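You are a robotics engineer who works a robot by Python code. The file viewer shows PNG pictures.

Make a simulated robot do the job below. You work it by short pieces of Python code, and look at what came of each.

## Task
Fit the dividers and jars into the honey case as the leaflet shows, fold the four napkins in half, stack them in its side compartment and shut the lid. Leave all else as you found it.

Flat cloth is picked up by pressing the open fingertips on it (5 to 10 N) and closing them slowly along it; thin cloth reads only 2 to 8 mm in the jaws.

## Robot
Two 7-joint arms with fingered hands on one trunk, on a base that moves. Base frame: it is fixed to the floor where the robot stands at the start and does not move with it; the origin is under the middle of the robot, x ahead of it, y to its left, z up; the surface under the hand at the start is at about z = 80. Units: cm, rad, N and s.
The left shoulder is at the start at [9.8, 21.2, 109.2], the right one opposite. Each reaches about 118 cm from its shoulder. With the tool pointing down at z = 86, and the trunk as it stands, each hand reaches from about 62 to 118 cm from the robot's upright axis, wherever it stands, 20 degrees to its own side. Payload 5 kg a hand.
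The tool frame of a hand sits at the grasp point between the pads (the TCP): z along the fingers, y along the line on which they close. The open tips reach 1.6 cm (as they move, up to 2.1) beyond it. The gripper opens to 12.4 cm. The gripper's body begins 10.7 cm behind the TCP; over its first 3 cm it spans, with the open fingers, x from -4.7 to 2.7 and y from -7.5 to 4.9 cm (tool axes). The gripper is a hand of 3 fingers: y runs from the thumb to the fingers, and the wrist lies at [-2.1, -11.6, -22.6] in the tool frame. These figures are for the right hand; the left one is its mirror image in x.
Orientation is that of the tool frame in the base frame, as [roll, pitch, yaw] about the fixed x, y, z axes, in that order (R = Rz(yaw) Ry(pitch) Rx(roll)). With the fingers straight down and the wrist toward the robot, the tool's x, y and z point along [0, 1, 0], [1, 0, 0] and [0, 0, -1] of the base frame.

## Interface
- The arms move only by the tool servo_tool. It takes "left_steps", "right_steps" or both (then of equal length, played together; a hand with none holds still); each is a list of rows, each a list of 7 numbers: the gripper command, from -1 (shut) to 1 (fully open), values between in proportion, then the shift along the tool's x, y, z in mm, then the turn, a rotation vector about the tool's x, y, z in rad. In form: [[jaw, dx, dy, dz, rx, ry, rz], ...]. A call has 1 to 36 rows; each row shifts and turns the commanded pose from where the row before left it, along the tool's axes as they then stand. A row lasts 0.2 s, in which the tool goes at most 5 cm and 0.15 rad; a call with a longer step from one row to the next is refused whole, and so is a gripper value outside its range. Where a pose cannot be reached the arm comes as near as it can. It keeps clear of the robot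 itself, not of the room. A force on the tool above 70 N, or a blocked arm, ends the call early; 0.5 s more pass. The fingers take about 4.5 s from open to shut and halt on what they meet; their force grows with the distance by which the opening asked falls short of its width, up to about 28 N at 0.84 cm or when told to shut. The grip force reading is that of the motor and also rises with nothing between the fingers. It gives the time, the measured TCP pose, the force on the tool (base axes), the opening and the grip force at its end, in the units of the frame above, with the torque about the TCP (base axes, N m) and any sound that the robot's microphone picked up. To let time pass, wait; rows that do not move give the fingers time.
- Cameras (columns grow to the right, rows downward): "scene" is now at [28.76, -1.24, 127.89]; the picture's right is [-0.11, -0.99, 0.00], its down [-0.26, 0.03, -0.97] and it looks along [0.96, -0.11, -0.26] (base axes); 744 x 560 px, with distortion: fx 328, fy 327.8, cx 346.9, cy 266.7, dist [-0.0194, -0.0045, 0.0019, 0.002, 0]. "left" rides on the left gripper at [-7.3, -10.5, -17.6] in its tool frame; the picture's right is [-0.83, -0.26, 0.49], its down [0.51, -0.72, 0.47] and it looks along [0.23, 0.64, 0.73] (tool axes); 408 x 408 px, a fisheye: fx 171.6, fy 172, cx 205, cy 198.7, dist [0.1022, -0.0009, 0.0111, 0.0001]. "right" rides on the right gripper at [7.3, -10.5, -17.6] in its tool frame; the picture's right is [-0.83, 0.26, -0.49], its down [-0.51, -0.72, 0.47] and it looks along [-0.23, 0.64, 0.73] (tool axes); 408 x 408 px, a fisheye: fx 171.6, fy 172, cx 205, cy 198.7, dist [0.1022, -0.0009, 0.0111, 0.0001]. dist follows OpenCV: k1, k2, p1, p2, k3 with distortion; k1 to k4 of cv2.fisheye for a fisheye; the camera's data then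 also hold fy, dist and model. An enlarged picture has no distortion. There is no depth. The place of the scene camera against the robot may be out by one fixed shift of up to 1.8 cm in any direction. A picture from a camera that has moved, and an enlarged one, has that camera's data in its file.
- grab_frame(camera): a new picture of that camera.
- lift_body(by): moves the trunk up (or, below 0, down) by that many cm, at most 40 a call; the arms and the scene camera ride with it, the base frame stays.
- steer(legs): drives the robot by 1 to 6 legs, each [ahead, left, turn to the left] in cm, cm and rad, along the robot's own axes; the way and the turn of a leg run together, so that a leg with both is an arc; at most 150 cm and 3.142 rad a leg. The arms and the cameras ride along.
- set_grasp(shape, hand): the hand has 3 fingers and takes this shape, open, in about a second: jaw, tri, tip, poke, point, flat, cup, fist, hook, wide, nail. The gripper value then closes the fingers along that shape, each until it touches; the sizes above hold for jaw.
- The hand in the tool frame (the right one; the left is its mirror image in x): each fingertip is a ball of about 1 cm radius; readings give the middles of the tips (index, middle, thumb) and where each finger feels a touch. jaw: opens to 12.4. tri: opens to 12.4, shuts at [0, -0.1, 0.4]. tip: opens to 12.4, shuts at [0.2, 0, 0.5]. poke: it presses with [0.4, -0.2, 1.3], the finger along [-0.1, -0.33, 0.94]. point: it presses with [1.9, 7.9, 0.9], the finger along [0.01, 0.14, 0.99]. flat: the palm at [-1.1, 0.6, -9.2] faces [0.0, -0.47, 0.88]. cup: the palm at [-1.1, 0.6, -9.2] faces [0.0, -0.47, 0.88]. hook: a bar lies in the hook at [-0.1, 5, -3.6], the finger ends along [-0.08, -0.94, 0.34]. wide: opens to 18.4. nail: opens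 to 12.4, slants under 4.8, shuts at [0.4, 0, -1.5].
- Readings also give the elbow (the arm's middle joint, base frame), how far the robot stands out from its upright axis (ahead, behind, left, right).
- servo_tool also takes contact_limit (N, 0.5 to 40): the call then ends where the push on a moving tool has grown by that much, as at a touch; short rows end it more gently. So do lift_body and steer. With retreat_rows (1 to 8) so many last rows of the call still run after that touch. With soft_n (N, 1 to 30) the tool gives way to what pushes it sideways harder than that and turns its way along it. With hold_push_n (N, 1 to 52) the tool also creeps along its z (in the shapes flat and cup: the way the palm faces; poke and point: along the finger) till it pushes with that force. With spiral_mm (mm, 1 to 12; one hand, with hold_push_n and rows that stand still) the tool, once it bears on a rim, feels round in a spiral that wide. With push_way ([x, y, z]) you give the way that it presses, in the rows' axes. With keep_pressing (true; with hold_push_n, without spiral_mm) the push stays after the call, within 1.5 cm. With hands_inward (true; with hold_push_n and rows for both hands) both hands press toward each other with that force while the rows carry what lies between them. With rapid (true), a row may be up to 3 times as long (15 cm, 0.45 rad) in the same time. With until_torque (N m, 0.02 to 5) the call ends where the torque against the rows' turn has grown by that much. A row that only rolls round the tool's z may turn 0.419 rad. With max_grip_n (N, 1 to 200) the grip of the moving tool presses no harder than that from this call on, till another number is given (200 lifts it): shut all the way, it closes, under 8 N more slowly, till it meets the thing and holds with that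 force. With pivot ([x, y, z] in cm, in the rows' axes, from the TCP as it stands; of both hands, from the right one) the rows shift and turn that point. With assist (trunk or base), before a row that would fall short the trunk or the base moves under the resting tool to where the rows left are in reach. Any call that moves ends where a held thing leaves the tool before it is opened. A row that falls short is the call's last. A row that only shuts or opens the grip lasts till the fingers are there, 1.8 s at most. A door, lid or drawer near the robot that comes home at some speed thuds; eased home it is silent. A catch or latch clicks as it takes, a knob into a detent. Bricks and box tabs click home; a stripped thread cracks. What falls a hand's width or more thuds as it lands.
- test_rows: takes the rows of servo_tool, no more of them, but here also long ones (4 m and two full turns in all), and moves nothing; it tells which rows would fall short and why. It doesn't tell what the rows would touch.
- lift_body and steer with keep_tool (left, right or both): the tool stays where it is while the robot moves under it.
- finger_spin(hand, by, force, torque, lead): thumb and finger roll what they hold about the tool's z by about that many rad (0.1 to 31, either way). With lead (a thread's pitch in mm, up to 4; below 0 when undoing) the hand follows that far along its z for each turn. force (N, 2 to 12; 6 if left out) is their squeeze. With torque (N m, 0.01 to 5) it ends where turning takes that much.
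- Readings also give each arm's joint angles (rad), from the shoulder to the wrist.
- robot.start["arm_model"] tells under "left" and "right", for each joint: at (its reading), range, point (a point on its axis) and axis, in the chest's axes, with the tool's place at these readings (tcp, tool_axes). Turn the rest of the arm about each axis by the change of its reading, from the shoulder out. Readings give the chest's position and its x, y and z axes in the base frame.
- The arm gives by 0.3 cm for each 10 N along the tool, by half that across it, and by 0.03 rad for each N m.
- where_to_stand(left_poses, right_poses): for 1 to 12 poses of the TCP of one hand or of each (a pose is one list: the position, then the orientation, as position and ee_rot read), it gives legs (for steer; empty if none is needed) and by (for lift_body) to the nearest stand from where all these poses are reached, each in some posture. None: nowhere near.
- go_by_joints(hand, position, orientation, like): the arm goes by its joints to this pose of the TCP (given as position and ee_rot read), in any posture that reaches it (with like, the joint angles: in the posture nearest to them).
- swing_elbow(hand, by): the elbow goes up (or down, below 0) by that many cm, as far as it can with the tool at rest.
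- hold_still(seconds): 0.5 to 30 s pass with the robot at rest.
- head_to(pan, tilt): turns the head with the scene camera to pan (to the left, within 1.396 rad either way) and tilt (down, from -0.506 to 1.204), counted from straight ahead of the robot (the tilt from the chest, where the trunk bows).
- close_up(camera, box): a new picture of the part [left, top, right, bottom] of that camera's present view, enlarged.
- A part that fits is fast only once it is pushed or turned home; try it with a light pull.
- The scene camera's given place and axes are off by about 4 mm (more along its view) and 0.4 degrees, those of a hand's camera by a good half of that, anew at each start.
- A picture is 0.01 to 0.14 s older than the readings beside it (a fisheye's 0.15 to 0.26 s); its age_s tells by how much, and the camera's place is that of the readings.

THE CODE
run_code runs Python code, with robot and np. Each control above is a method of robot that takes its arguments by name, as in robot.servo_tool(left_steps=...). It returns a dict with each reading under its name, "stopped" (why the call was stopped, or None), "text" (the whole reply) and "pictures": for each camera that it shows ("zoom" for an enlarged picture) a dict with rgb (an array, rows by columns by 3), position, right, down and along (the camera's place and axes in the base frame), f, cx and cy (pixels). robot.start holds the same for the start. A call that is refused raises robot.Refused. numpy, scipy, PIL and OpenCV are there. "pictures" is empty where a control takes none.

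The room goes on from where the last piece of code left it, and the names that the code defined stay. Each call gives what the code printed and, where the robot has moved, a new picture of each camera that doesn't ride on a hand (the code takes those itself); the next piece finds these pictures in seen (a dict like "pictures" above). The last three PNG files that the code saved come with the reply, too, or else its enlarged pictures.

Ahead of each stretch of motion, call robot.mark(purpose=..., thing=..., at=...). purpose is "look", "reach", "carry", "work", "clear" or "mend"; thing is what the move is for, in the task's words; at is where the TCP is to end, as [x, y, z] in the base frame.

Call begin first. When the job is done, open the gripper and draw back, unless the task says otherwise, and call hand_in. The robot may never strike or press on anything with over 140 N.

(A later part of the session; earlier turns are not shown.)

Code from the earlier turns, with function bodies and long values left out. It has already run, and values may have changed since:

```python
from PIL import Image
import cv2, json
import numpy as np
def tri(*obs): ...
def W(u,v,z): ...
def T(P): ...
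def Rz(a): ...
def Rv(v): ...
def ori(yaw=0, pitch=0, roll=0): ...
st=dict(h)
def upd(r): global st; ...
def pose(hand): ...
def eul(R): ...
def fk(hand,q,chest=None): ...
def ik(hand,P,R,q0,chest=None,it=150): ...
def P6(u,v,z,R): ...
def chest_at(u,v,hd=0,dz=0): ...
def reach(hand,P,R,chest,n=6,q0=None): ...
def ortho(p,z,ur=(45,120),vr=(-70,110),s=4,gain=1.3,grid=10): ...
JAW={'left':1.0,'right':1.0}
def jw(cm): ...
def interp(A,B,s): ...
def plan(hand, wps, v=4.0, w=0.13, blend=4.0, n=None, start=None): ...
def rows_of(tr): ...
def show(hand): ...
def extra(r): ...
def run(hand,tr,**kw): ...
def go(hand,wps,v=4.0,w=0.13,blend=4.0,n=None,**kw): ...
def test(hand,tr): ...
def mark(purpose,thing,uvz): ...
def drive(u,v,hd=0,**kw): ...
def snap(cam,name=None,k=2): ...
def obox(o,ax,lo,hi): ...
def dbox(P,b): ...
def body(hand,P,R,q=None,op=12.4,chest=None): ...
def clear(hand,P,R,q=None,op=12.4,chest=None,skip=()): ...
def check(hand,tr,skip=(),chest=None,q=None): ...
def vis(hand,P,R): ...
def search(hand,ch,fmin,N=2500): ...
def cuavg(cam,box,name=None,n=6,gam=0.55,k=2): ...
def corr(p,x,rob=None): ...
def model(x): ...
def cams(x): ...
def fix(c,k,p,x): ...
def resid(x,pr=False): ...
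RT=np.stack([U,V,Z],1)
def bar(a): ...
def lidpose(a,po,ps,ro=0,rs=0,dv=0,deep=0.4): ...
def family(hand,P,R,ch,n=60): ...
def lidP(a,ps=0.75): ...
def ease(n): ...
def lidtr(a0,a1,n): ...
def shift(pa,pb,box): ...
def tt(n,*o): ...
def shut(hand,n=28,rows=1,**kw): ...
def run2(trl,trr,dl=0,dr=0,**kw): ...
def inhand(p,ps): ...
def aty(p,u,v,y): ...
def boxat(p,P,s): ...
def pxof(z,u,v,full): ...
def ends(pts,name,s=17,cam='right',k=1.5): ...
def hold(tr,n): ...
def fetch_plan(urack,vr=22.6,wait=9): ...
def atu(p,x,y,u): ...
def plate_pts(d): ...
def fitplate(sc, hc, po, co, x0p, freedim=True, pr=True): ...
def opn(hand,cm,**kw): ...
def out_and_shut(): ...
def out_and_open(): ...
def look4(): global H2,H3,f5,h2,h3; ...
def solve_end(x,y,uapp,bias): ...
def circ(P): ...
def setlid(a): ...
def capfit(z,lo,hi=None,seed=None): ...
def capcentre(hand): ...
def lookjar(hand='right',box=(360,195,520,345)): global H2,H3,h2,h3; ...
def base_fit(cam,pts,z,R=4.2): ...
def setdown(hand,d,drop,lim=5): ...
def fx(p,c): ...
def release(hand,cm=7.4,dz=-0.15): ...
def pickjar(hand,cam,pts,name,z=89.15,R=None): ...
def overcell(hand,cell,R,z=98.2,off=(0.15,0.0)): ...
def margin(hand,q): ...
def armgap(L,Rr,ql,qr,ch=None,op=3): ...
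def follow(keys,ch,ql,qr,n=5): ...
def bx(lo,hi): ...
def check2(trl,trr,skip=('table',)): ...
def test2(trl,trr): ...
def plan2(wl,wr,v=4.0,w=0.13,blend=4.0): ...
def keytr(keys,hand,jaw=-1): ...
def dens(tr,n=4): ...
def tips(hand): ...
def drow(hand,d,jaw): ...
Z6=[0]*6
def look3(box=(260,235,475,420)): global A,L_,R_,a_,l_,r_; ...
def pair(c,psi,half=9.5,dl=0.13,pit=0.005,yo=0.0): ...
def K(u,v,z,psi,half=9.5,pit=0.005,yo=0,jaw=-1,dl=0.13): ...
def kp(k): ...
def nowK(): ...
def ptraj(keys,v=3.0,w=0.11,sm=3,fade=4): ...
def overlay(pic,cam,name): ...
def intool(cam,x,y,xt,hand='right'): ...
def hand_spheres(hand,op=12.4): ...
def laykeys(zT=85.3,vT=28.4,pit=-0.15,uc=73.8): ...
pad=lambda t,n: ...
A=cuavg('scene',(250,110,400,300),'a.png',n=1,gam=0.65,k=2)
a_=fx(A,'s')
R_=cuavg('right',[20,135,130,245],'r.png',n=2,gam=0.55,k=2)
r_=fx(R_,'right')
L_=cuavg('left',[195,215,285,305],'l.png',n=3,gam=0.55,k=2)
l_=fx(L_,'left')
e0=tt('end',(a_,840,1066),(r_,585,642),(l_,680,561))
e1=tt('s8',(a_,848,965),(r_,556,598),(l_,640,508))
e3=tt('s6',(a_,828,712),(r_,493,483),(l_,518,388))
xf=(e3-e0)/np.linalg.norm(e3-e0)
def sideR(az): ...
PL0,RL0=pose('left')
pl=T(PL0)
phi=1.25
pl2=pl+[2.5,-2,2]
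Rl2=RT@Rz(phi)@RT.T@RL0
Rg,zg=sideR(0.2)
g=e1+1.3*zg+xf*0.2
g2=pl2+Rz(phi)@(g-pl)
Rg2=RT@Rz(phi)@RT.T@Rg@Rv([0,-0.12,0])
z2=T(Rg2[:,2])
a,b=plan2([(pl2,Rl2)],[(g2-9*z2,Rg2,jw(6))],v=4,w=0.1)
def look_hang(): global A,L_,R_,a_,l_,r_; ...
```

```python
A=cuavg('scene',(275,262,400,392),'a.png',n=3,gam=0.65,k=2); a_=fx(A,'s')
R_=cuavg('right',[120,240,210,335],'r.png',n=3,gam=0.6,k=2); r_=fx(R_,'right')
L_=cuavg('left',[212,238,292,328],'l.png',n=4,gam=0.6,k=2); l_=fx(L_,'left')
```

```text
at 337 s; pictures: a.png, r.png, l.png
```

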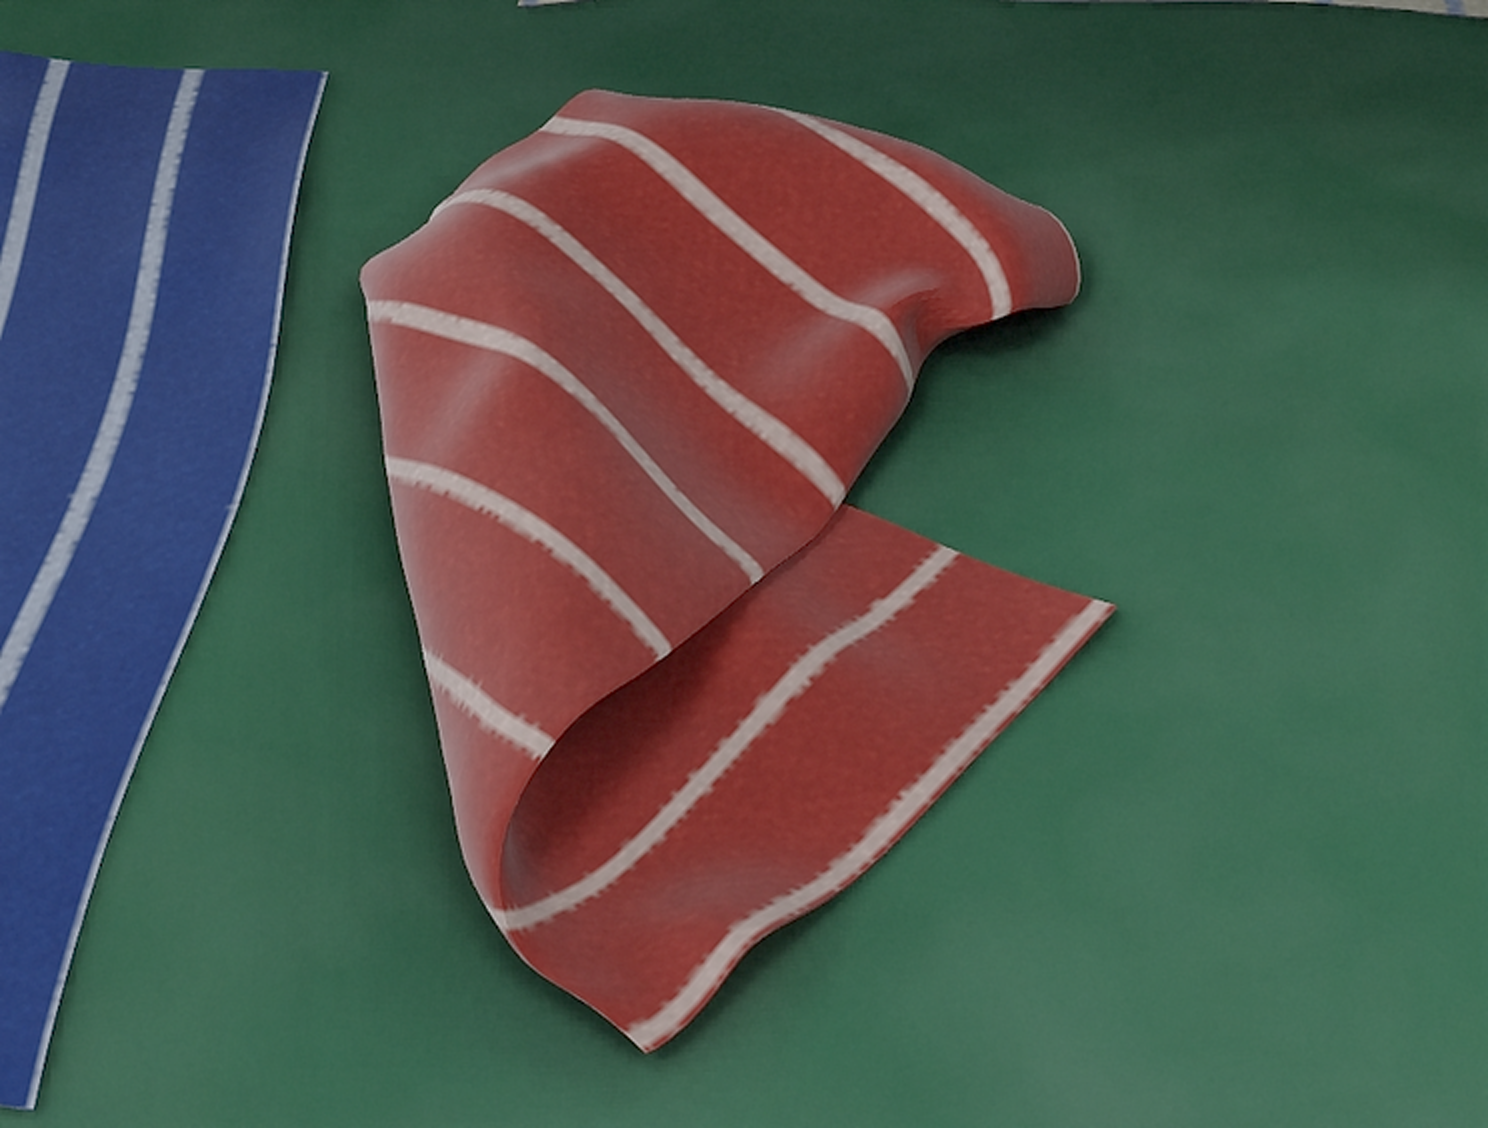

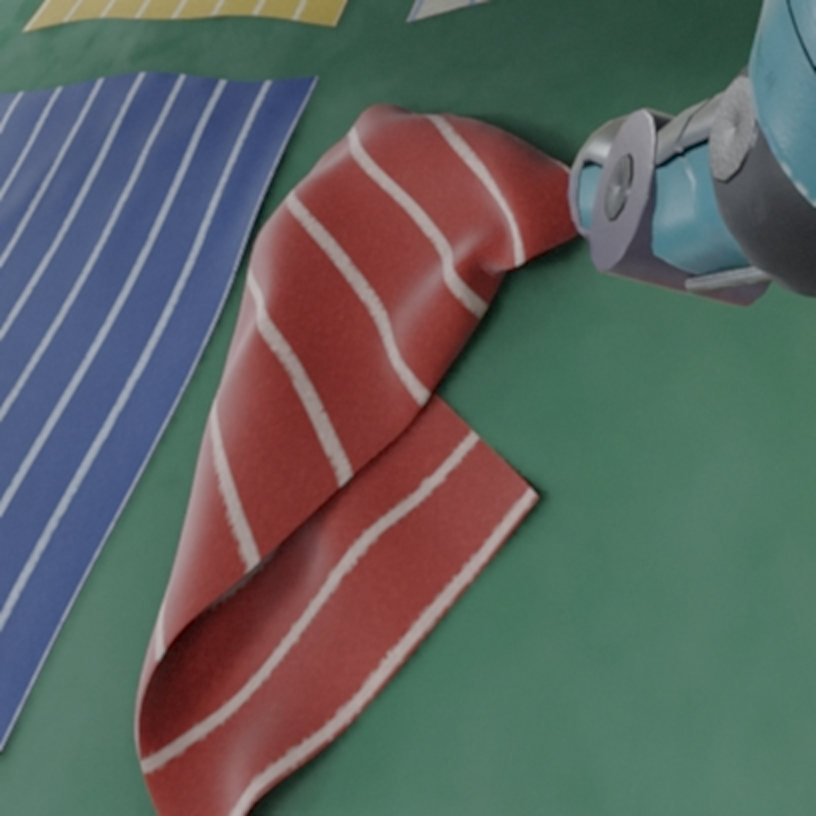

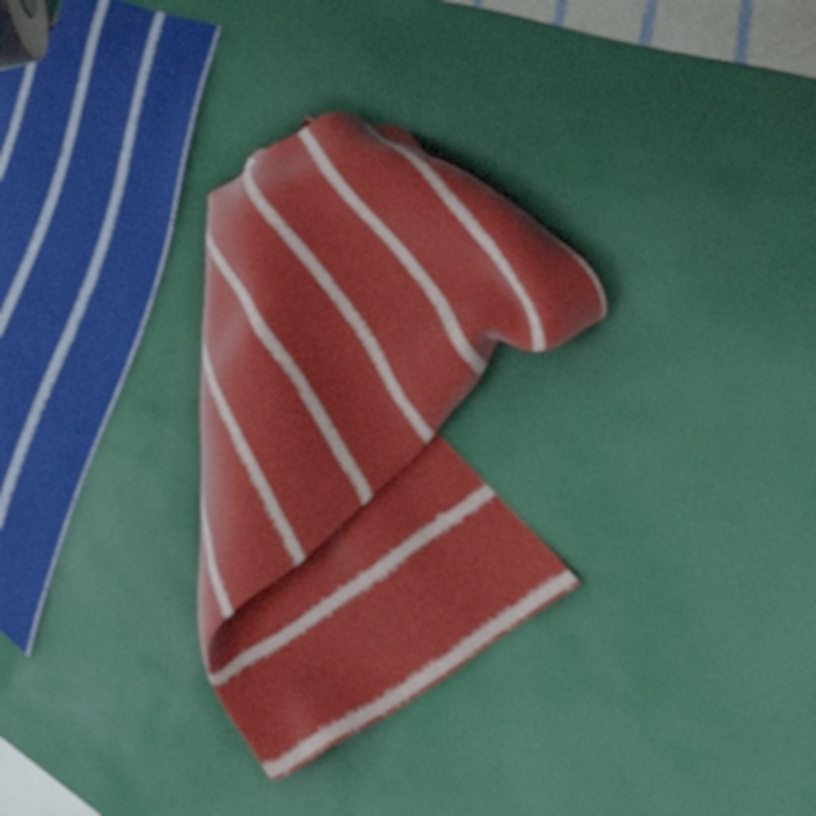

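```python
pts={'E1':((648,1050),None,(272,779)),'S2':((505,917),(143,768),(214,684)),'S3':((545,752),(160,658),(229,615)),'S4':((667,655),(254,568),(301,563)),'S5':((759,579),(345,483),(367,500)),
'S6':((841,501),(424,402),(430,439)),'S7':((910,386),(481,312),(480,371)),'S8':((1002,316),(519,264),(539,351)),'E2':((1076,296),None,(604,314)),'CA1':((1116,606),(539,496),(579,581)),'A2':((950,551),(475,436),(490,491)),
'top':((590,92),(378,106),(330,113)),'left':((362,275),(255,240),(208,195)),'bump':((925,292),(490,252),(490,335)),'s7mid':((800,283),(425,220),(420,280)),'s1bump':((742,935),(262,785),(360,718))}
NP={}
for n,(a,b,c) in pts.items():
    NP[n]=tt(n,*[(cam,*p) for cam,p in((a_,a),(r_,b),(l_,c)) if p])
Image.fromarray(ortho(l_,81,(54,84),(50,76),s=26,gain=1.0,grid=2)).save('a.png')
```

```text
E1 [57.36 64.59 80.13] [0.12, 0.12]
S2 [59.21 67.1  81.17] [0.2, 0.3, 0.11]
S3 [61.57 66.72 82.55] [0.23, 0.26, 0.05]
S4 [64.01 64.91 82.15] [0.23, 0.25, 0.05]
S5 [66.57 63.5  81.16] [0.23, 0.22, 0.03]
S6 [69.17 62.1  80.39] [0.22, 0.22, 0.02]
S7 [71.97 60.87 80.62] [0.16, 0.16, 0.09]
S8 [73.26 59.08 81.52] [0.22, 0.21, 0.02]
E2 [75.2  57.47 79.95] [0.1, 0.1]
CA1 [67.13 56.82 80.22] [0.27, 0.24, 0.06]
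A2 [68.45 59.96 79.98] [0.25, 0.26, 0.04]
top [78.89 68.08 81.96] [0.14, 0.2, 0.07]
left [74.04 72.42 81.01] [0.25, 0.26, 0.22]
bump [73.41 60.56 81.75] [0.04, 0.31, 0.28]
s7mid [74.15 63.33 81.72] [0.54, 0.6, 0.09]
s1bump [59.93 63.   80.15] [0.35, 0.56, 0.68]
at 337 s; pictures: a.png
```

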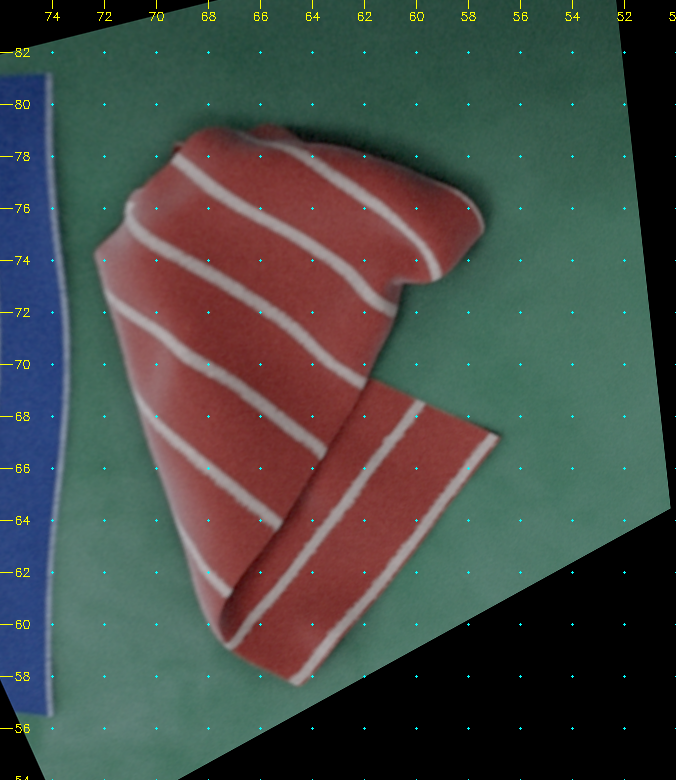

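```python
S=cuavg('scene',(80,255,300,400),'a.png',n=2,gam=0.7,k=1); s_=fx(S,'s')
def napkin(cam,seed,ur,vr,s=10,name='b.png'):
    im=ortho(cam,80.05,ur,vr,s=s,gain=1.0,grid=0); hsv=cv2.cvtColor(im,cv2.COLOR_RGB2HSV).astype(int)
    green=(hsv[...,0]>58)&(hsv[...,0]<92)&(hsv[...,1]>45)
    m=cv2.morphologyEx((~green&(hsv[...,2]>20)).astype(np.uint8),cv2.MORPH_OPEN,np.ones((7,7),np.uint8))
    n,lab=cv2.connectedComponents(m); m=lab==lab[int((ur[1]-seed[0])*s),int((vr[1]-seed[1])*s)]
    yy,xx=np.nonzero(m); P=np.c_[ur[1]-yy/s,vr[1]-xx/s]; c=P.mean(0)
    cols=[v for v in np.arange(c[1]-11,c[1]+11.1,1)]; E=[]
    for v in cols:
        q=P[np.abs(P[:,1]-v)<0.3,0]; E.append((v,q.min(),q.max()))
    E=np.array(E); k,b=np.polyfit(E[:,0]-c[1],(E[:,1]+E[:,2])/2,1)
    q=P[np.abs(P[:,0]-b-k*(P[:,1]-c[1]))<2.5]; vm=(q[:,1].min()+q[:,1].max())/2
    print('area %.0f'%(len(P)/s/s),'centre',c,'midline u %.2f'%b,'psi %.3f'%(-k),'v range',q[:,1].min().round(1),q[:,1].max().round(1),'len',(E[:,2]-E[:,1]).mean().round(1))
    o=im.copy(); cs,_=cv2.findContours(m.astype(np.uint8),cv2.RETR_EXTERNAL,cv2.CHAIN_APPROX_NONE); cv2.drawContours(o,cs,-1,(255,0,255),1); Image.fromarray(o).save(name)
    return np.array([b,vm]),-k
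cB,psB=napkin(s_,(68,86),(53.5,83),(72.9,103))
def hover(c,psi,op,z=82.6,via=6):
    L1,R1=pair([*c,z+via],psi,HFP); L2,R2=pair([*c,z],psi,HFP)
    return [(T(L1[0]),L1[1],jw(op)),(T(L2[0]),L2[1])],[(T(R1[0]),R1[1],jw(op)),(T(R2[0]),R2[1])]
HFP=9.3; OP=7.5; RB=np.array([0.2,0,0.5])
wl,wr=hover(cB-[0.3,0],psB,OP)
trl,trr=plan2([((73,85,100),ori(0.2,0))]+wl,[((71,62,96),ori(0.1,0,0.45))]+wr,v=4,blend=5)
check2(trl,trr); test2(trl,trr)
```

```text
area 632 centre [68.58 86.7 ] midline u 68.62 psi 0.011 v range 73.8 99.3 len 25.1
18 rows; ik err 0.00 {} q [ 2.39  1.48 -1.88  2.26  1.05 -0.98  0.82]
18 rows; ik err 0.02 {} q [ 2.5   0.18 -1.93  2.02 -2.1   1.28 -1.29]
arm gap 1.7
every row is in reach
left fingertips at the last pose, as now bent (base frame): [[98.7, 63.1, 82.2], [99.9, 65.3, 82.3], [98.6, 64.6, 82.6]]
right fingertips at the last pose, as now bent (base frame): [[96.3, 46.6, 82.6], [95.9, 44.3, 82.6], [88.1, 47.8, 82.7]]
at 337 s; pictures: scene, a.png, b.png
```

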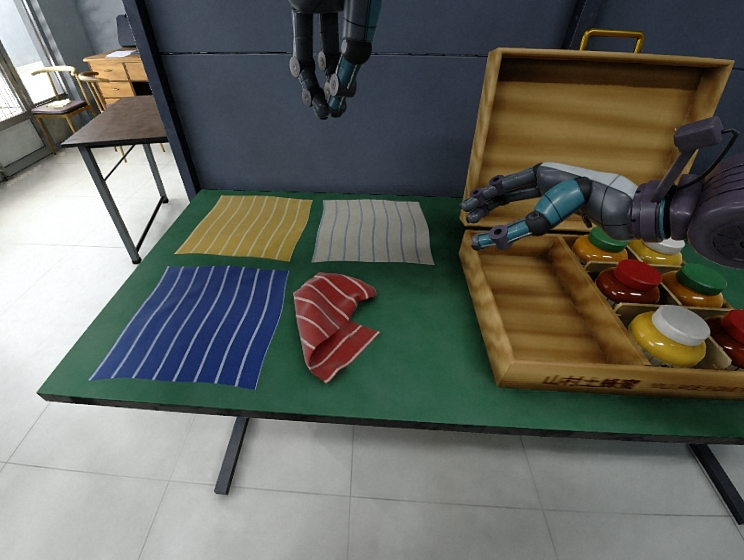

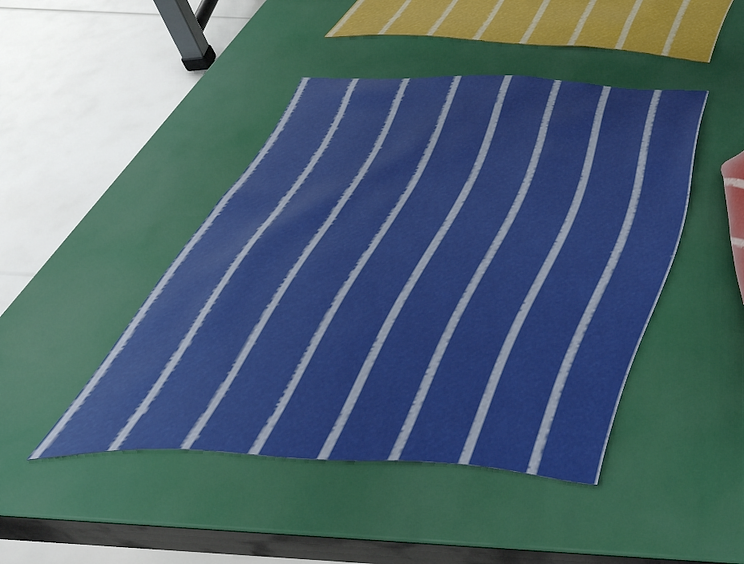

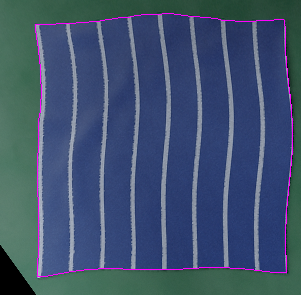

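```python
mark('reach','blue napkin',[*cB,81.4])
run2(trl,trr)
A=cuavg('scene',(80,235,320,415),'a.png',n=1,gam=0.7,k=1); a_=fx(A,'s'); overlay(A,a_,'a.png')
L_=cuavg('left',[200,110,400,310],'l.png',n=3,gam=0.65,k=2); R_=cuavg('right',[10,100,220,310],'r.png',n=2,gam=0.65,k=2); l_=fx(L_,'left'); r_=fx(R_,'right')
print(st['left_fingertips'],st['right_fingertips'])
```

```text
> left joints allow a turn about the tool's z of: [3.665, -2.094]
  > right joints allow a turn about the tool's z of: [5.236, -1.047]
left t 340.9 uvz [68.21 95.84 82.66] y [ 0.99 -0.11  0.  ] z [ 0.  0. -1.] F [ 0.68 -0.91 -0.2 ] Tq [0.11 0.1  0.06] open 7.0 grip 0.0 elbow [ 23.04 127.42 109.61] q [ 2.37  1.48 -1.86  2.26  1.05 -0.99  0.82] stop None
right t 340.9 uvz [68.67 77.28 83.07] y [0.99 0.14 0.01] z [ 0.01 -0.   -1.  ] F [0.  0.  0.2] Tq [-0.    0.01  0.  ] open 7.45 grip 0.0 elbow [ 61.49  32.71 122.1 ] q [ 2.5   0.18 -1.93  2.02 -2.1   1.29 -1.29] stop None
[[-0.76, 4.59, 0.51], [1.61, 4.61, 0.43], [0.07, -4.78, 0.43]] [[0.74, 4.7, 0.51], [-1.58, 4.71, 0.51], [-0.01, -4.83, 0.31]]
at 341 s; pictures: scene, a.png, l.png, r.png
```

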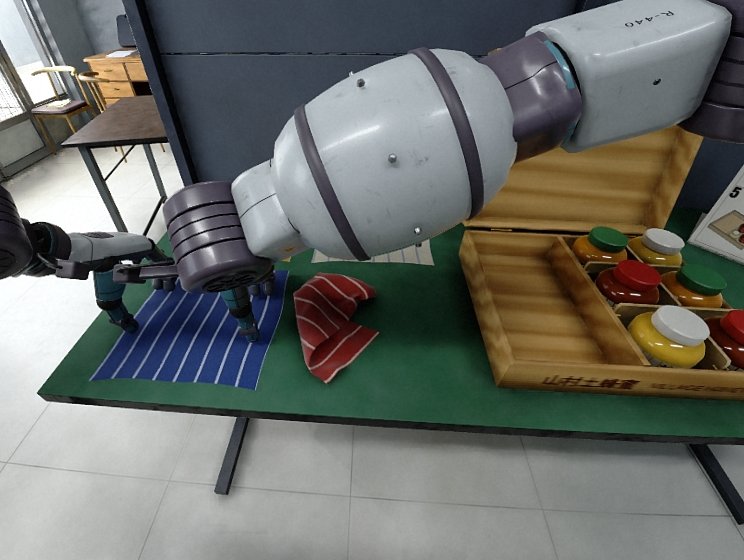

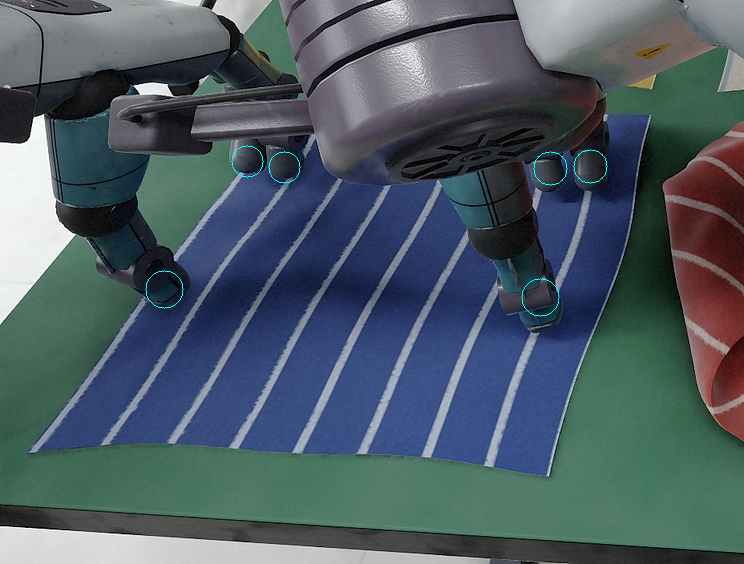

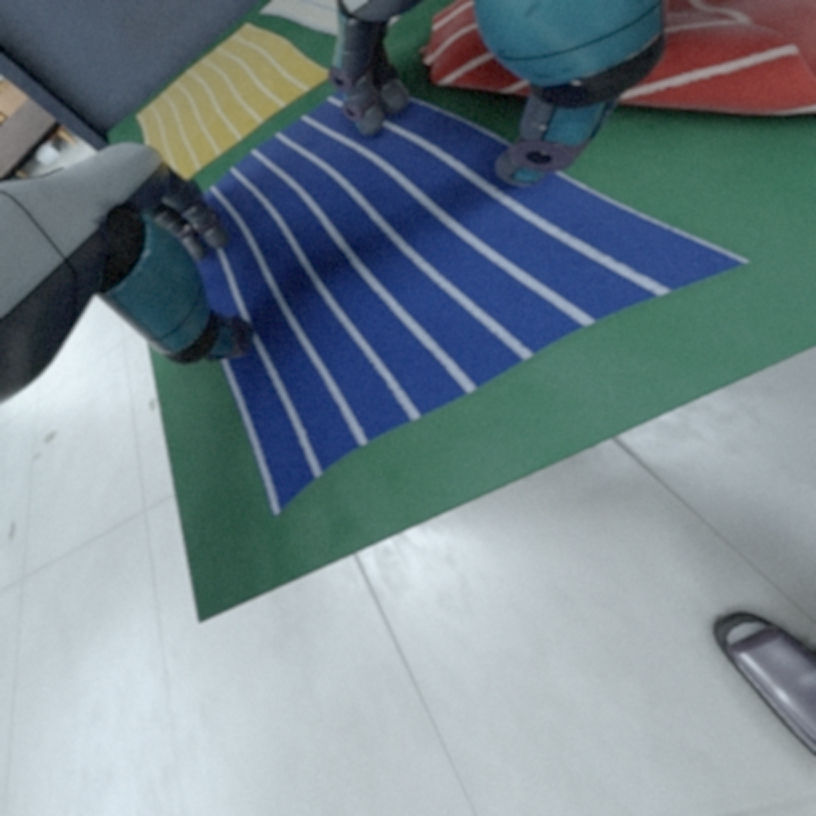

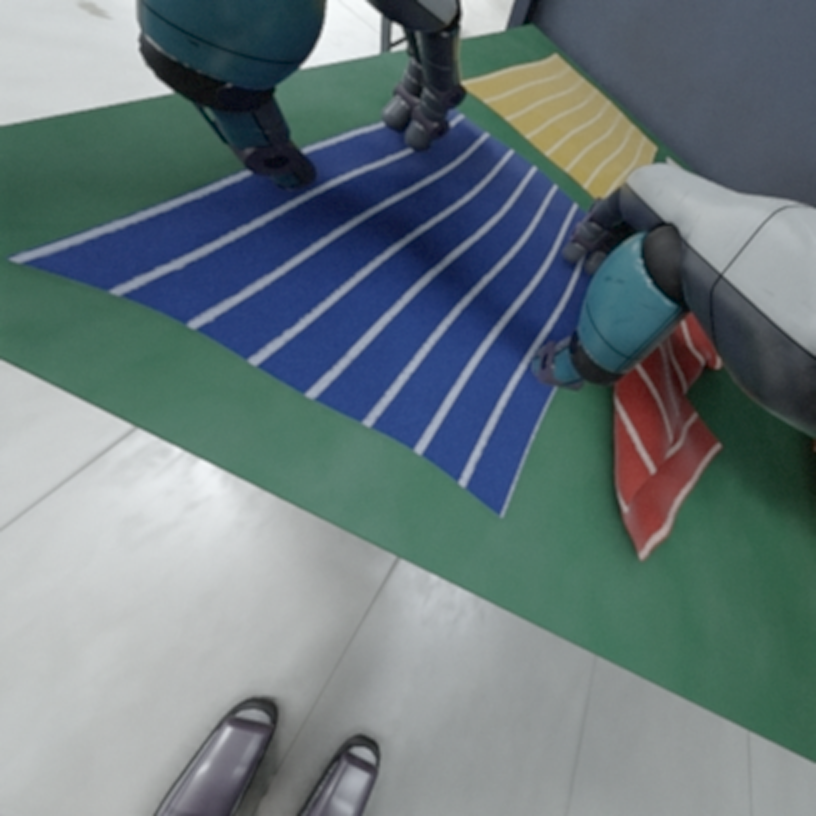

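```python
def wr_(hand): return np.array(st[hand+'_wrist_force'],float),np.array(st[hand+'_wrist_torque'],float)
def zero():
    global W0; W0={h:wr_(h) for h in('left','right')}
def bal(hand):
    F,Tq=wr_(hand); F=F-W0[hand][0]; Tq=Tq-W0[hand][1]; R=pose(hand)[1]; f,t=R.T@F,R.T@Tq
    tx=t[0]+0.016*f[1]   # torque about the line of contact
    return -f[2],tx     # push, torque (+: thumb bears)
def both(rl,rr,**kw):
    r=upd(robot.servo_tool(left_steps=rl,right_steps=rr,**kw)); JAW['left']=rl[-1][0]; JAW['right']=rr[-1][0]; extra(r); show('left'); show('right'); return r
zero(); j=JAW['left']
mark('work','blue napkin',[*cB,81.3])
both([[j,0,0,7,0,0,0]]+[[j]+Z6]*4,[[j,0,0,7,0,0,0]]+[[j]+Z6]*4,hold_push_n=9)
print(bal('left'),bal('right'),st['left_fingertips'],st['right_fingertips'])
```

```text
> left_mean force: [0.39, 0.12, 6.48]
  > left_touch: [-, -, [-0.55, -5.44, 1.6]]
  > right_mean force: [0.89, -0.5, 6.7]
  > right_touch: [-, -, [0.55, -5.36, 1.52]]
  > left joints allow a turn about the tool's z of: [3.665, -2.094]
  > right joints allow a turn about the tool's z of: [4.887, -1.047]
left t 342.4 uvz [68.25 95.87 81.27] y [ 0.99 -0.12  0.01] z [ 0.01  0.   -1.  ] F [0.14 1.02 8.  ] Tq [0.14 0.01 0.12] open 7.45 grip 0.1 elbow [ 23.27 127.39 109.4 ] q [ 2.34  1.47 -1.86  2.25  1.02 -0.96  0.83] stop None
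right t 342.4 uvz [68.65 77.28 81.81] y [0.99 0.14 0.01] z [ 0.01 -0.   -1.  ] F [ 1.15 -0.73  9.8 ] Tq [-0.01 -0.08 -0.01] open 7.45 grip 0.0 elbow [ 61.83  32.97 121.19] q [ 2.48  0.18 -1.95  2.02 -2.13  1.29 -1.27] stop None
(np.float64(8.194806666690896), np.float64(-0.09530353360182396)) (np.float64(9.586730058410291), np.float64(-0.06891526334812295)) [[-0.81, 4.68, 0.58], [1.62, 4.72, 0.43], [0.05, -4.86, 0.37]] [[0.74, 4.7, 0.51], [-1.58, 4.71, 0.51], [-0.01, -4.83, 0.31]]
at 342 s; pictures: scene
```

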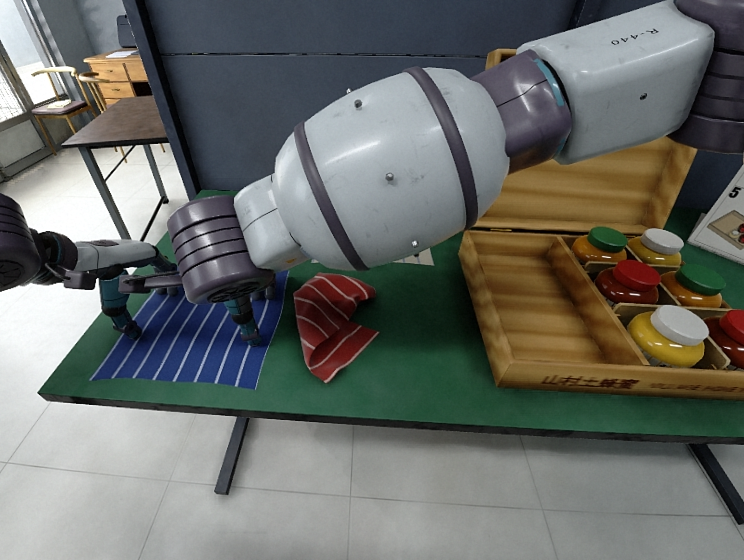

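```python
rows=[[-1]+Z6]*3
r=both(rows,rows,hold_push_n=9,max_grip_n=12)
print(bal('left'),bal('right'),st['left_fingertips'],st['right_fingertips'])
A=cuavg('scene',(80,235,320,415),'a.png',n=1,gam=0.7,k=1); a_=fx(A,'s')
L_=cuavg('left',[200,110,400,310],'l.png',n=2,gam=0.6,k=2); R_=cuavg('right',[10,100,220,310],'r.png',n=1,gam=0.6,k=2); l_=fx(L_,'left'); r_=fx(R_,'right')
```

```text
> left_mean force: [-0.38, -0.14, 5.16]
  > left_touch: [-, [1.0, 3.84, 1.49], -]
  > right_mean force: [3.86, -2.35, 10.34]
  > right_touch: [[1.28, 1.27, 1.59], -, -]
  > left joints allow a turn about the tool's z of: [3.665, -2.094]
  > right joints allow a turn about the tool's z of: [4.887, -1.047]
left t 348.3 uvz [68.33 95.78 81.15] y [ 0.99 -0.12  0.01] z [ 0.01  0.   -1.  ] F [ 2.05 -1.13  3.7 ] Tq [ 0.09 -0.18  0.02] open 2.92 grip 12.1 elbow [ 23.12 127.47 109.29] q [ 2.33  1.48 -1.86  2.25  1.   -0.95  0.84] stop None
right t 348.3 uvz [68.81 77.34 81.77] y [0.99 0.14 0.02] z [ 0.02  0.01 -1.  ] F [ 4.18  0.57 10.5 ] Tq [ 0.15 -0.18 -0.04] open 0.99 grip 11.9 elbow [ 61.86  32.91 121.12] q [ 2.48  0.18 -1.95  2.02 -2.14  1.29 -1.27] stop None
(np.float64(3.8809654094183728), np.float64(-0.2541579412370289)) (np.float64(10.23294414494594), np.float64(-0.1373174427811239)) [[-0.79, 0.64, 0.19], [1.51, 3.97, 0.45], [-0.17, -1.33, 0.13]] [[0.77, 1.29, 0.39], [-1.64, 1.4, 0.33], [0.08, -0.6, 0.09]]
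at 349 s; pictures: scene, a.png, l.png, r.png
```

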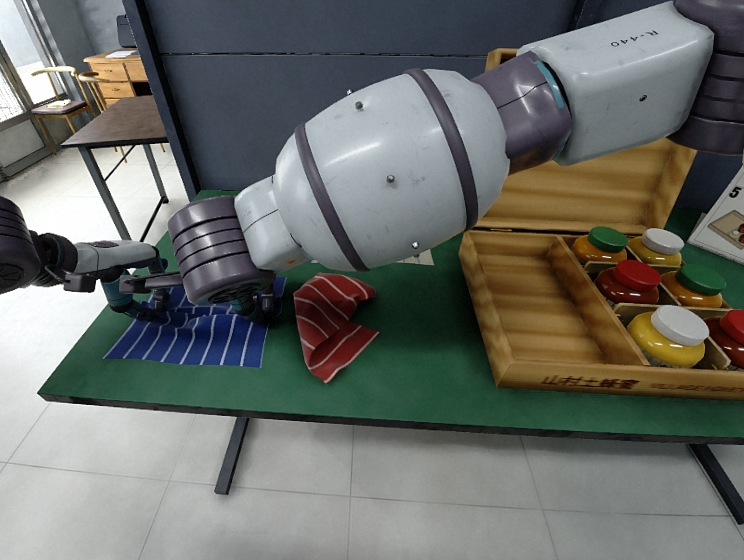

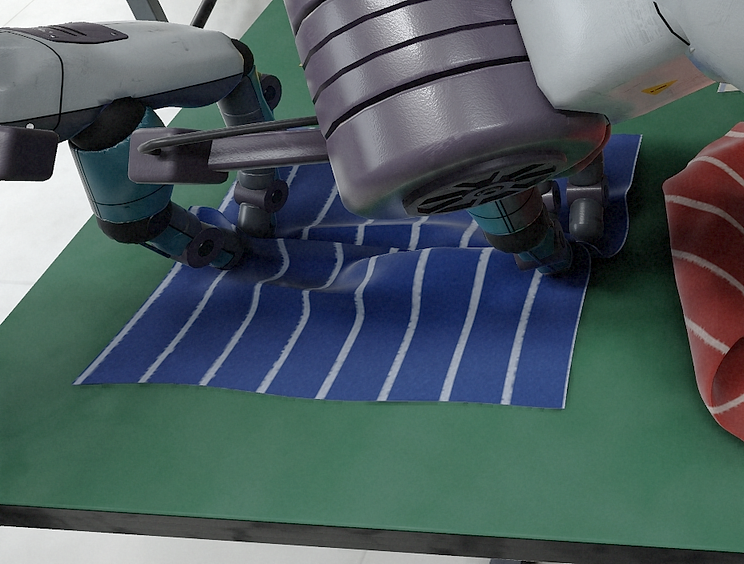

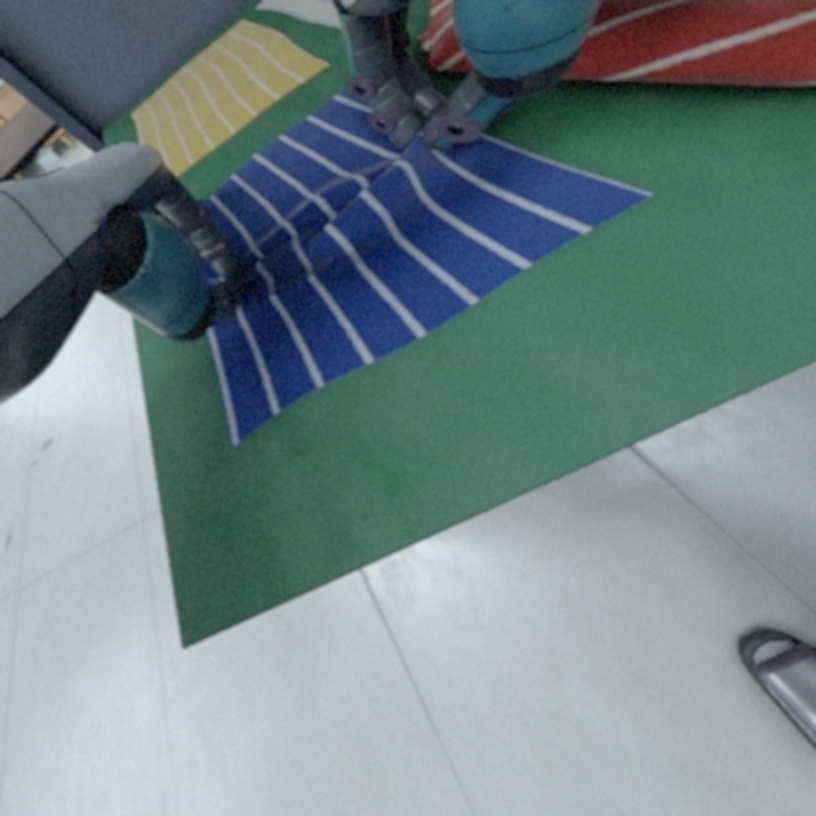

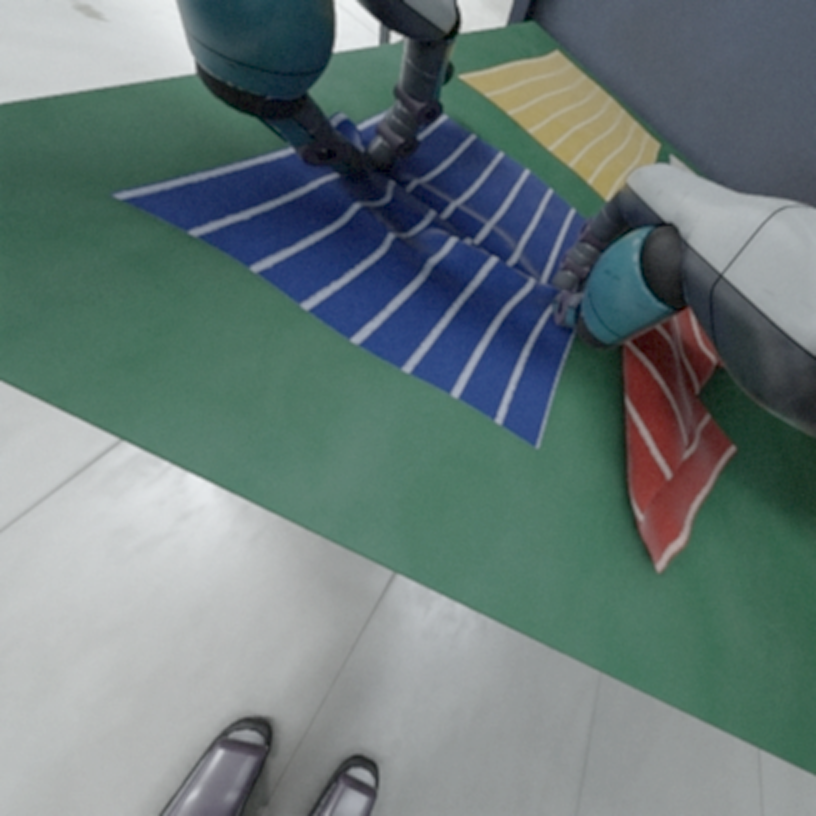

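```python
r=both([[-1,0,0,-0.5,0,0,0],[-1]+Z6],[[-1,0,0,-1.5,0,0,0],[-1]+Z6],hold_push_n=3,max_grip_n=24)
print(st['left_fingertips'],st['right_fingertips'])
def look2(box):
    global A,a_,L_,R_,l_,r_
    A=cuavg('scene',box,'a.png',n=1,gam=0.7,k=1); a_=fx(A,'s')
    L_=cuavg('left',[200,110,400,310],'l.png',n=2,gam=0.55,k=2); R_=cuavg('right',[10,100,220,310],'r.png',n=1,gam=0.55,k=2); l_=fx(L_,'left'); r_=fx(R_,'right')
look2((80,235,320,415))
```

```text
> left_touch: [[-1.2, 0.91, 1.64], -, -]
  > right_touch: [[1.35, 1.27, 1.57], -, -]
  > left joints allow a turn about the tool's z of: [3.665, -2.094]
  > right joints allow a turn about the tool's z of: [4.887, -1.047]
left t 349.5 uvz [68.25 95.73 81.25] y [ 0.99 -0.12  0.01] z [ 0.01  0.   -1.  ] F [-0.64 -1.65  5.  ] Tq [0.03 0.02 0.02] open 1.56 grip 24.2 elbow [ 23.13 127.46 109.4 ] q [ 2.33  1.48 -1.85  2.25  1.02 -0.96  0.83] stop None
right t 349.5 uvz [68.74 77.32 81.85] y [0.99 0.14 0.01] z [ 0.01  0.   -1.  ] F [2.2  0.97 4.1 ] Tq [ 0.08 -0.09 -0.02] open 0.58 grip 23.5 elbow [ 61.79  32.85 121.2 ] q [ 2.48  0.18 -1.94  2.02 -2.13  1.28 -1.27] stop None
[[-0.71, 0.67, 0.36], [1.51, 2.71, 0.21], [0.16, -1.25, 0.22]] [[0.81, 1.18, 0.49], [-1.62, 1.23, 0.32], [0.01, -0.51, 0.13]]
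at 350 s; pictures: scene, a.png, l.png, r.png
```

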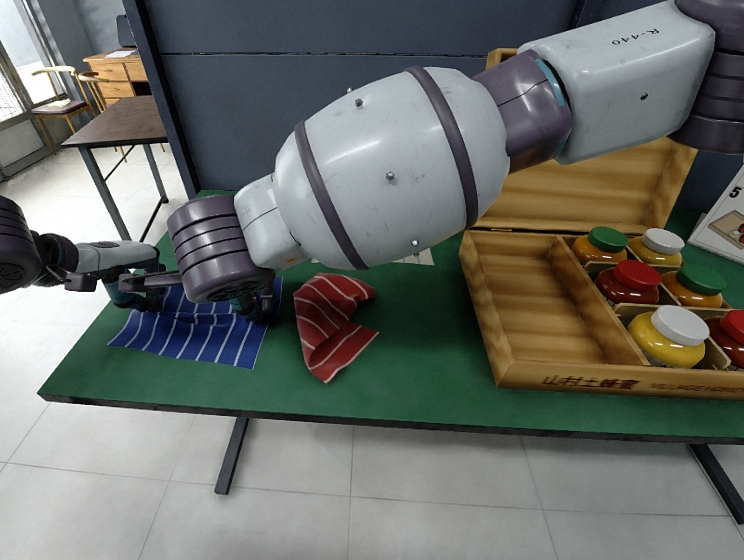

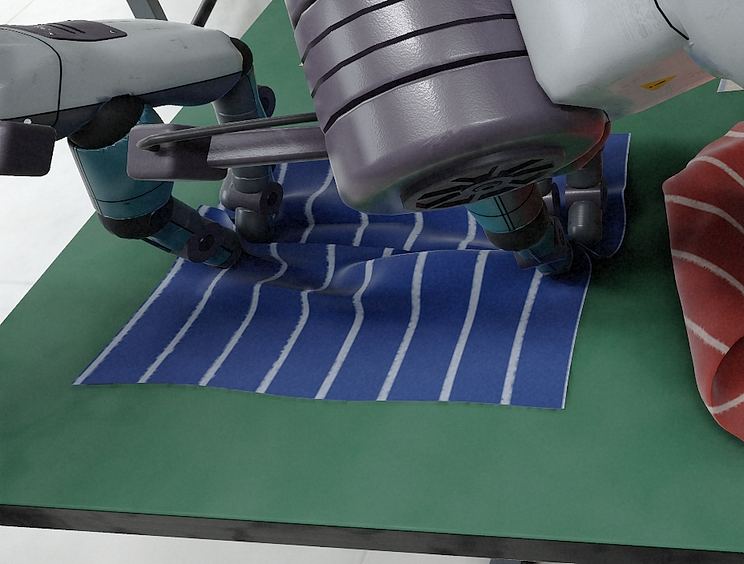

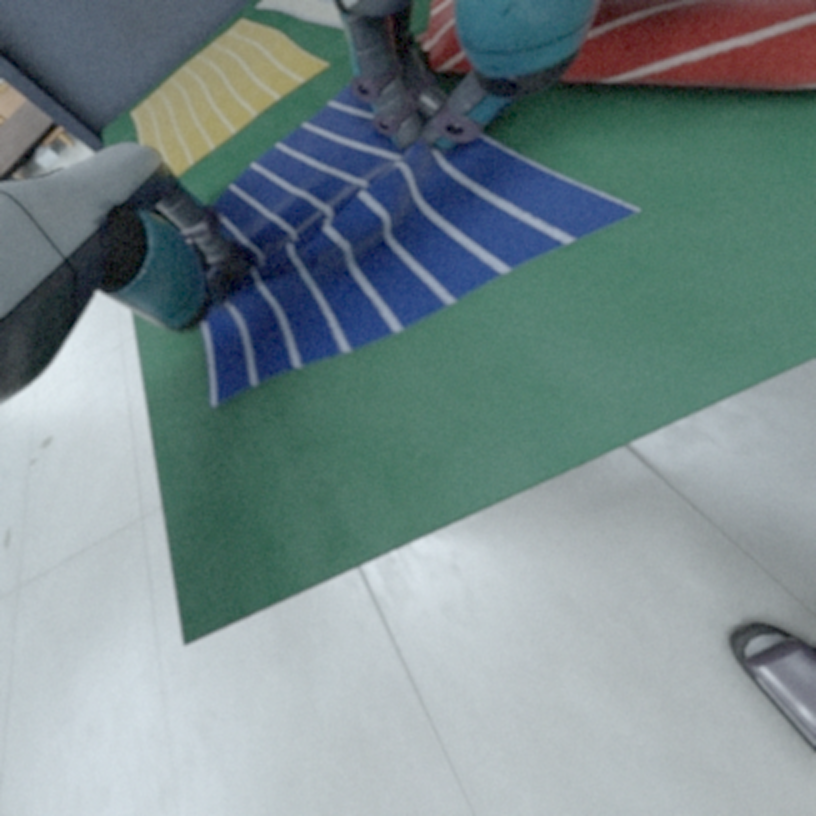

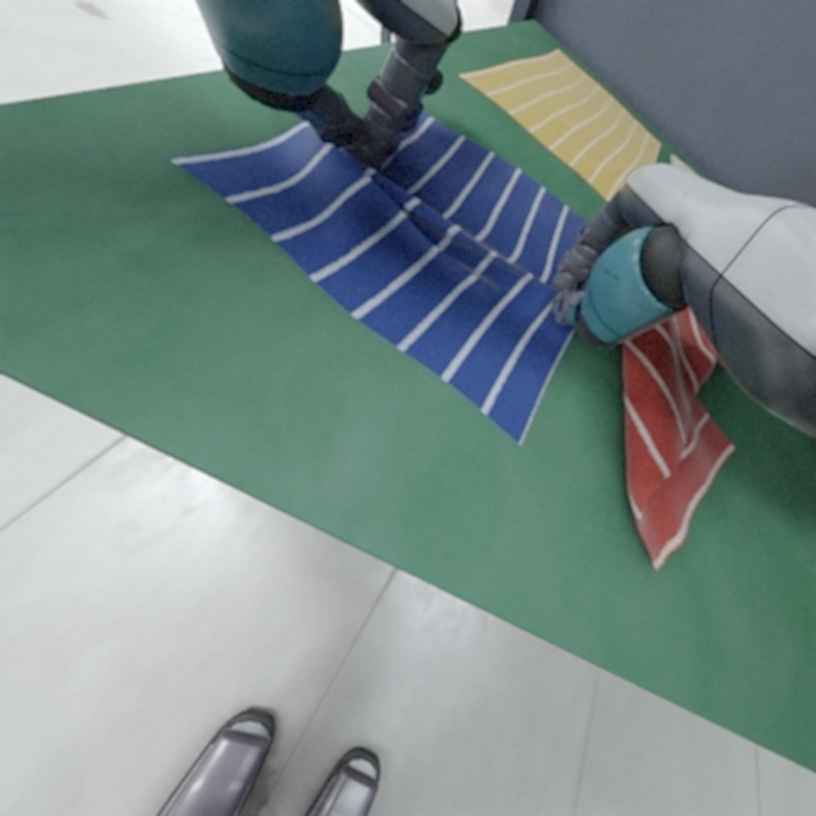

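```python
r=robot.grab_frame(camera='scene'); print(r.keys()); print(r['text'][:1500])
R_=cuavg('right',[40,115,120,195],'r.png',n=2,gam=0.45,k=2); L_=cuavg('left',[285,125,365,205],'l.png',n=3,gam=0.45,k=2)
A=cuavg('scene',(100,275,210,360),'a.png',n=2,gam=0.55,k=1)
```

```text
dict_keys(['stopped', 'text', 'taken', 'pictures'])
taken
at 350 s; pictures: r.png, l.png, a.png
```

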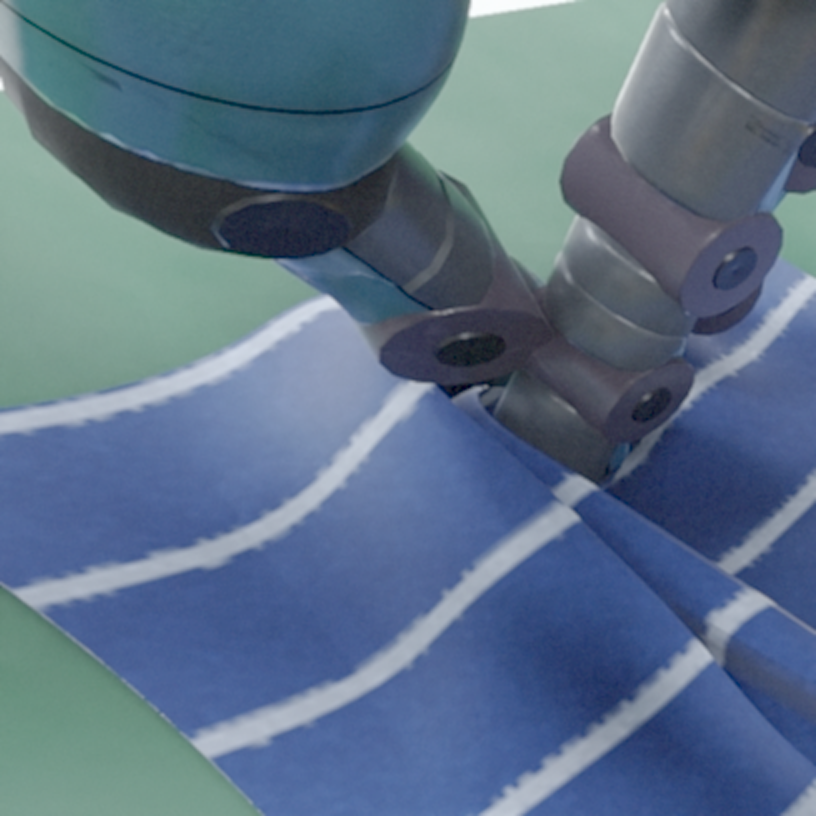

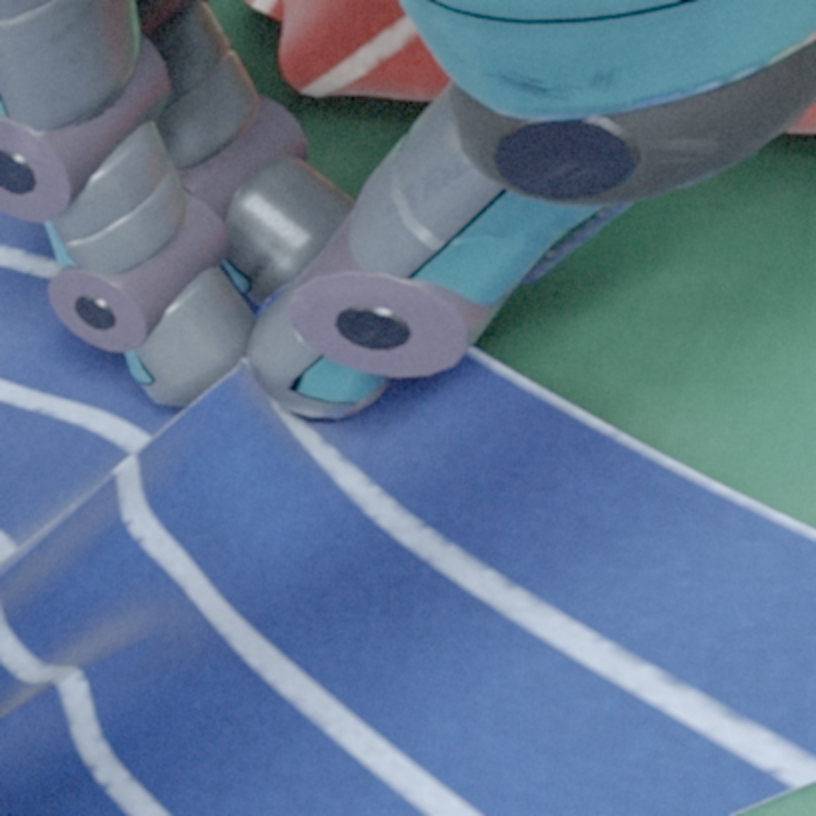

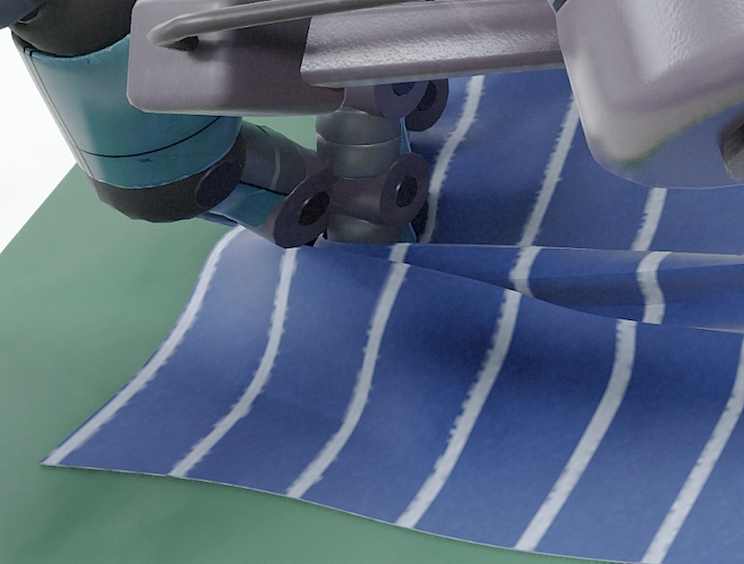

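```python
Lf=cuavg('left',[200,110,400,310],'l.png',n=2,gam=0.55,k=2); Rf=cuavg('right',[10,100,220,310],'r.png',n=1,gam=0.55,k=2); l_=fx(Lf,'left'); r_=fx(Rf,'right')
a=ortho(l_,80.05,(54,84),(70,103),s=14,gain=1.0,grid=2); b=ortho(r_,80.05,(54,84),(70,103),s=14,gain=1.0,grid=2)
Image.fromarray(np.hstack([a,b])).save('a.png')
```

```text
at 350 s; pictures: l.png, r.png, a.png
```

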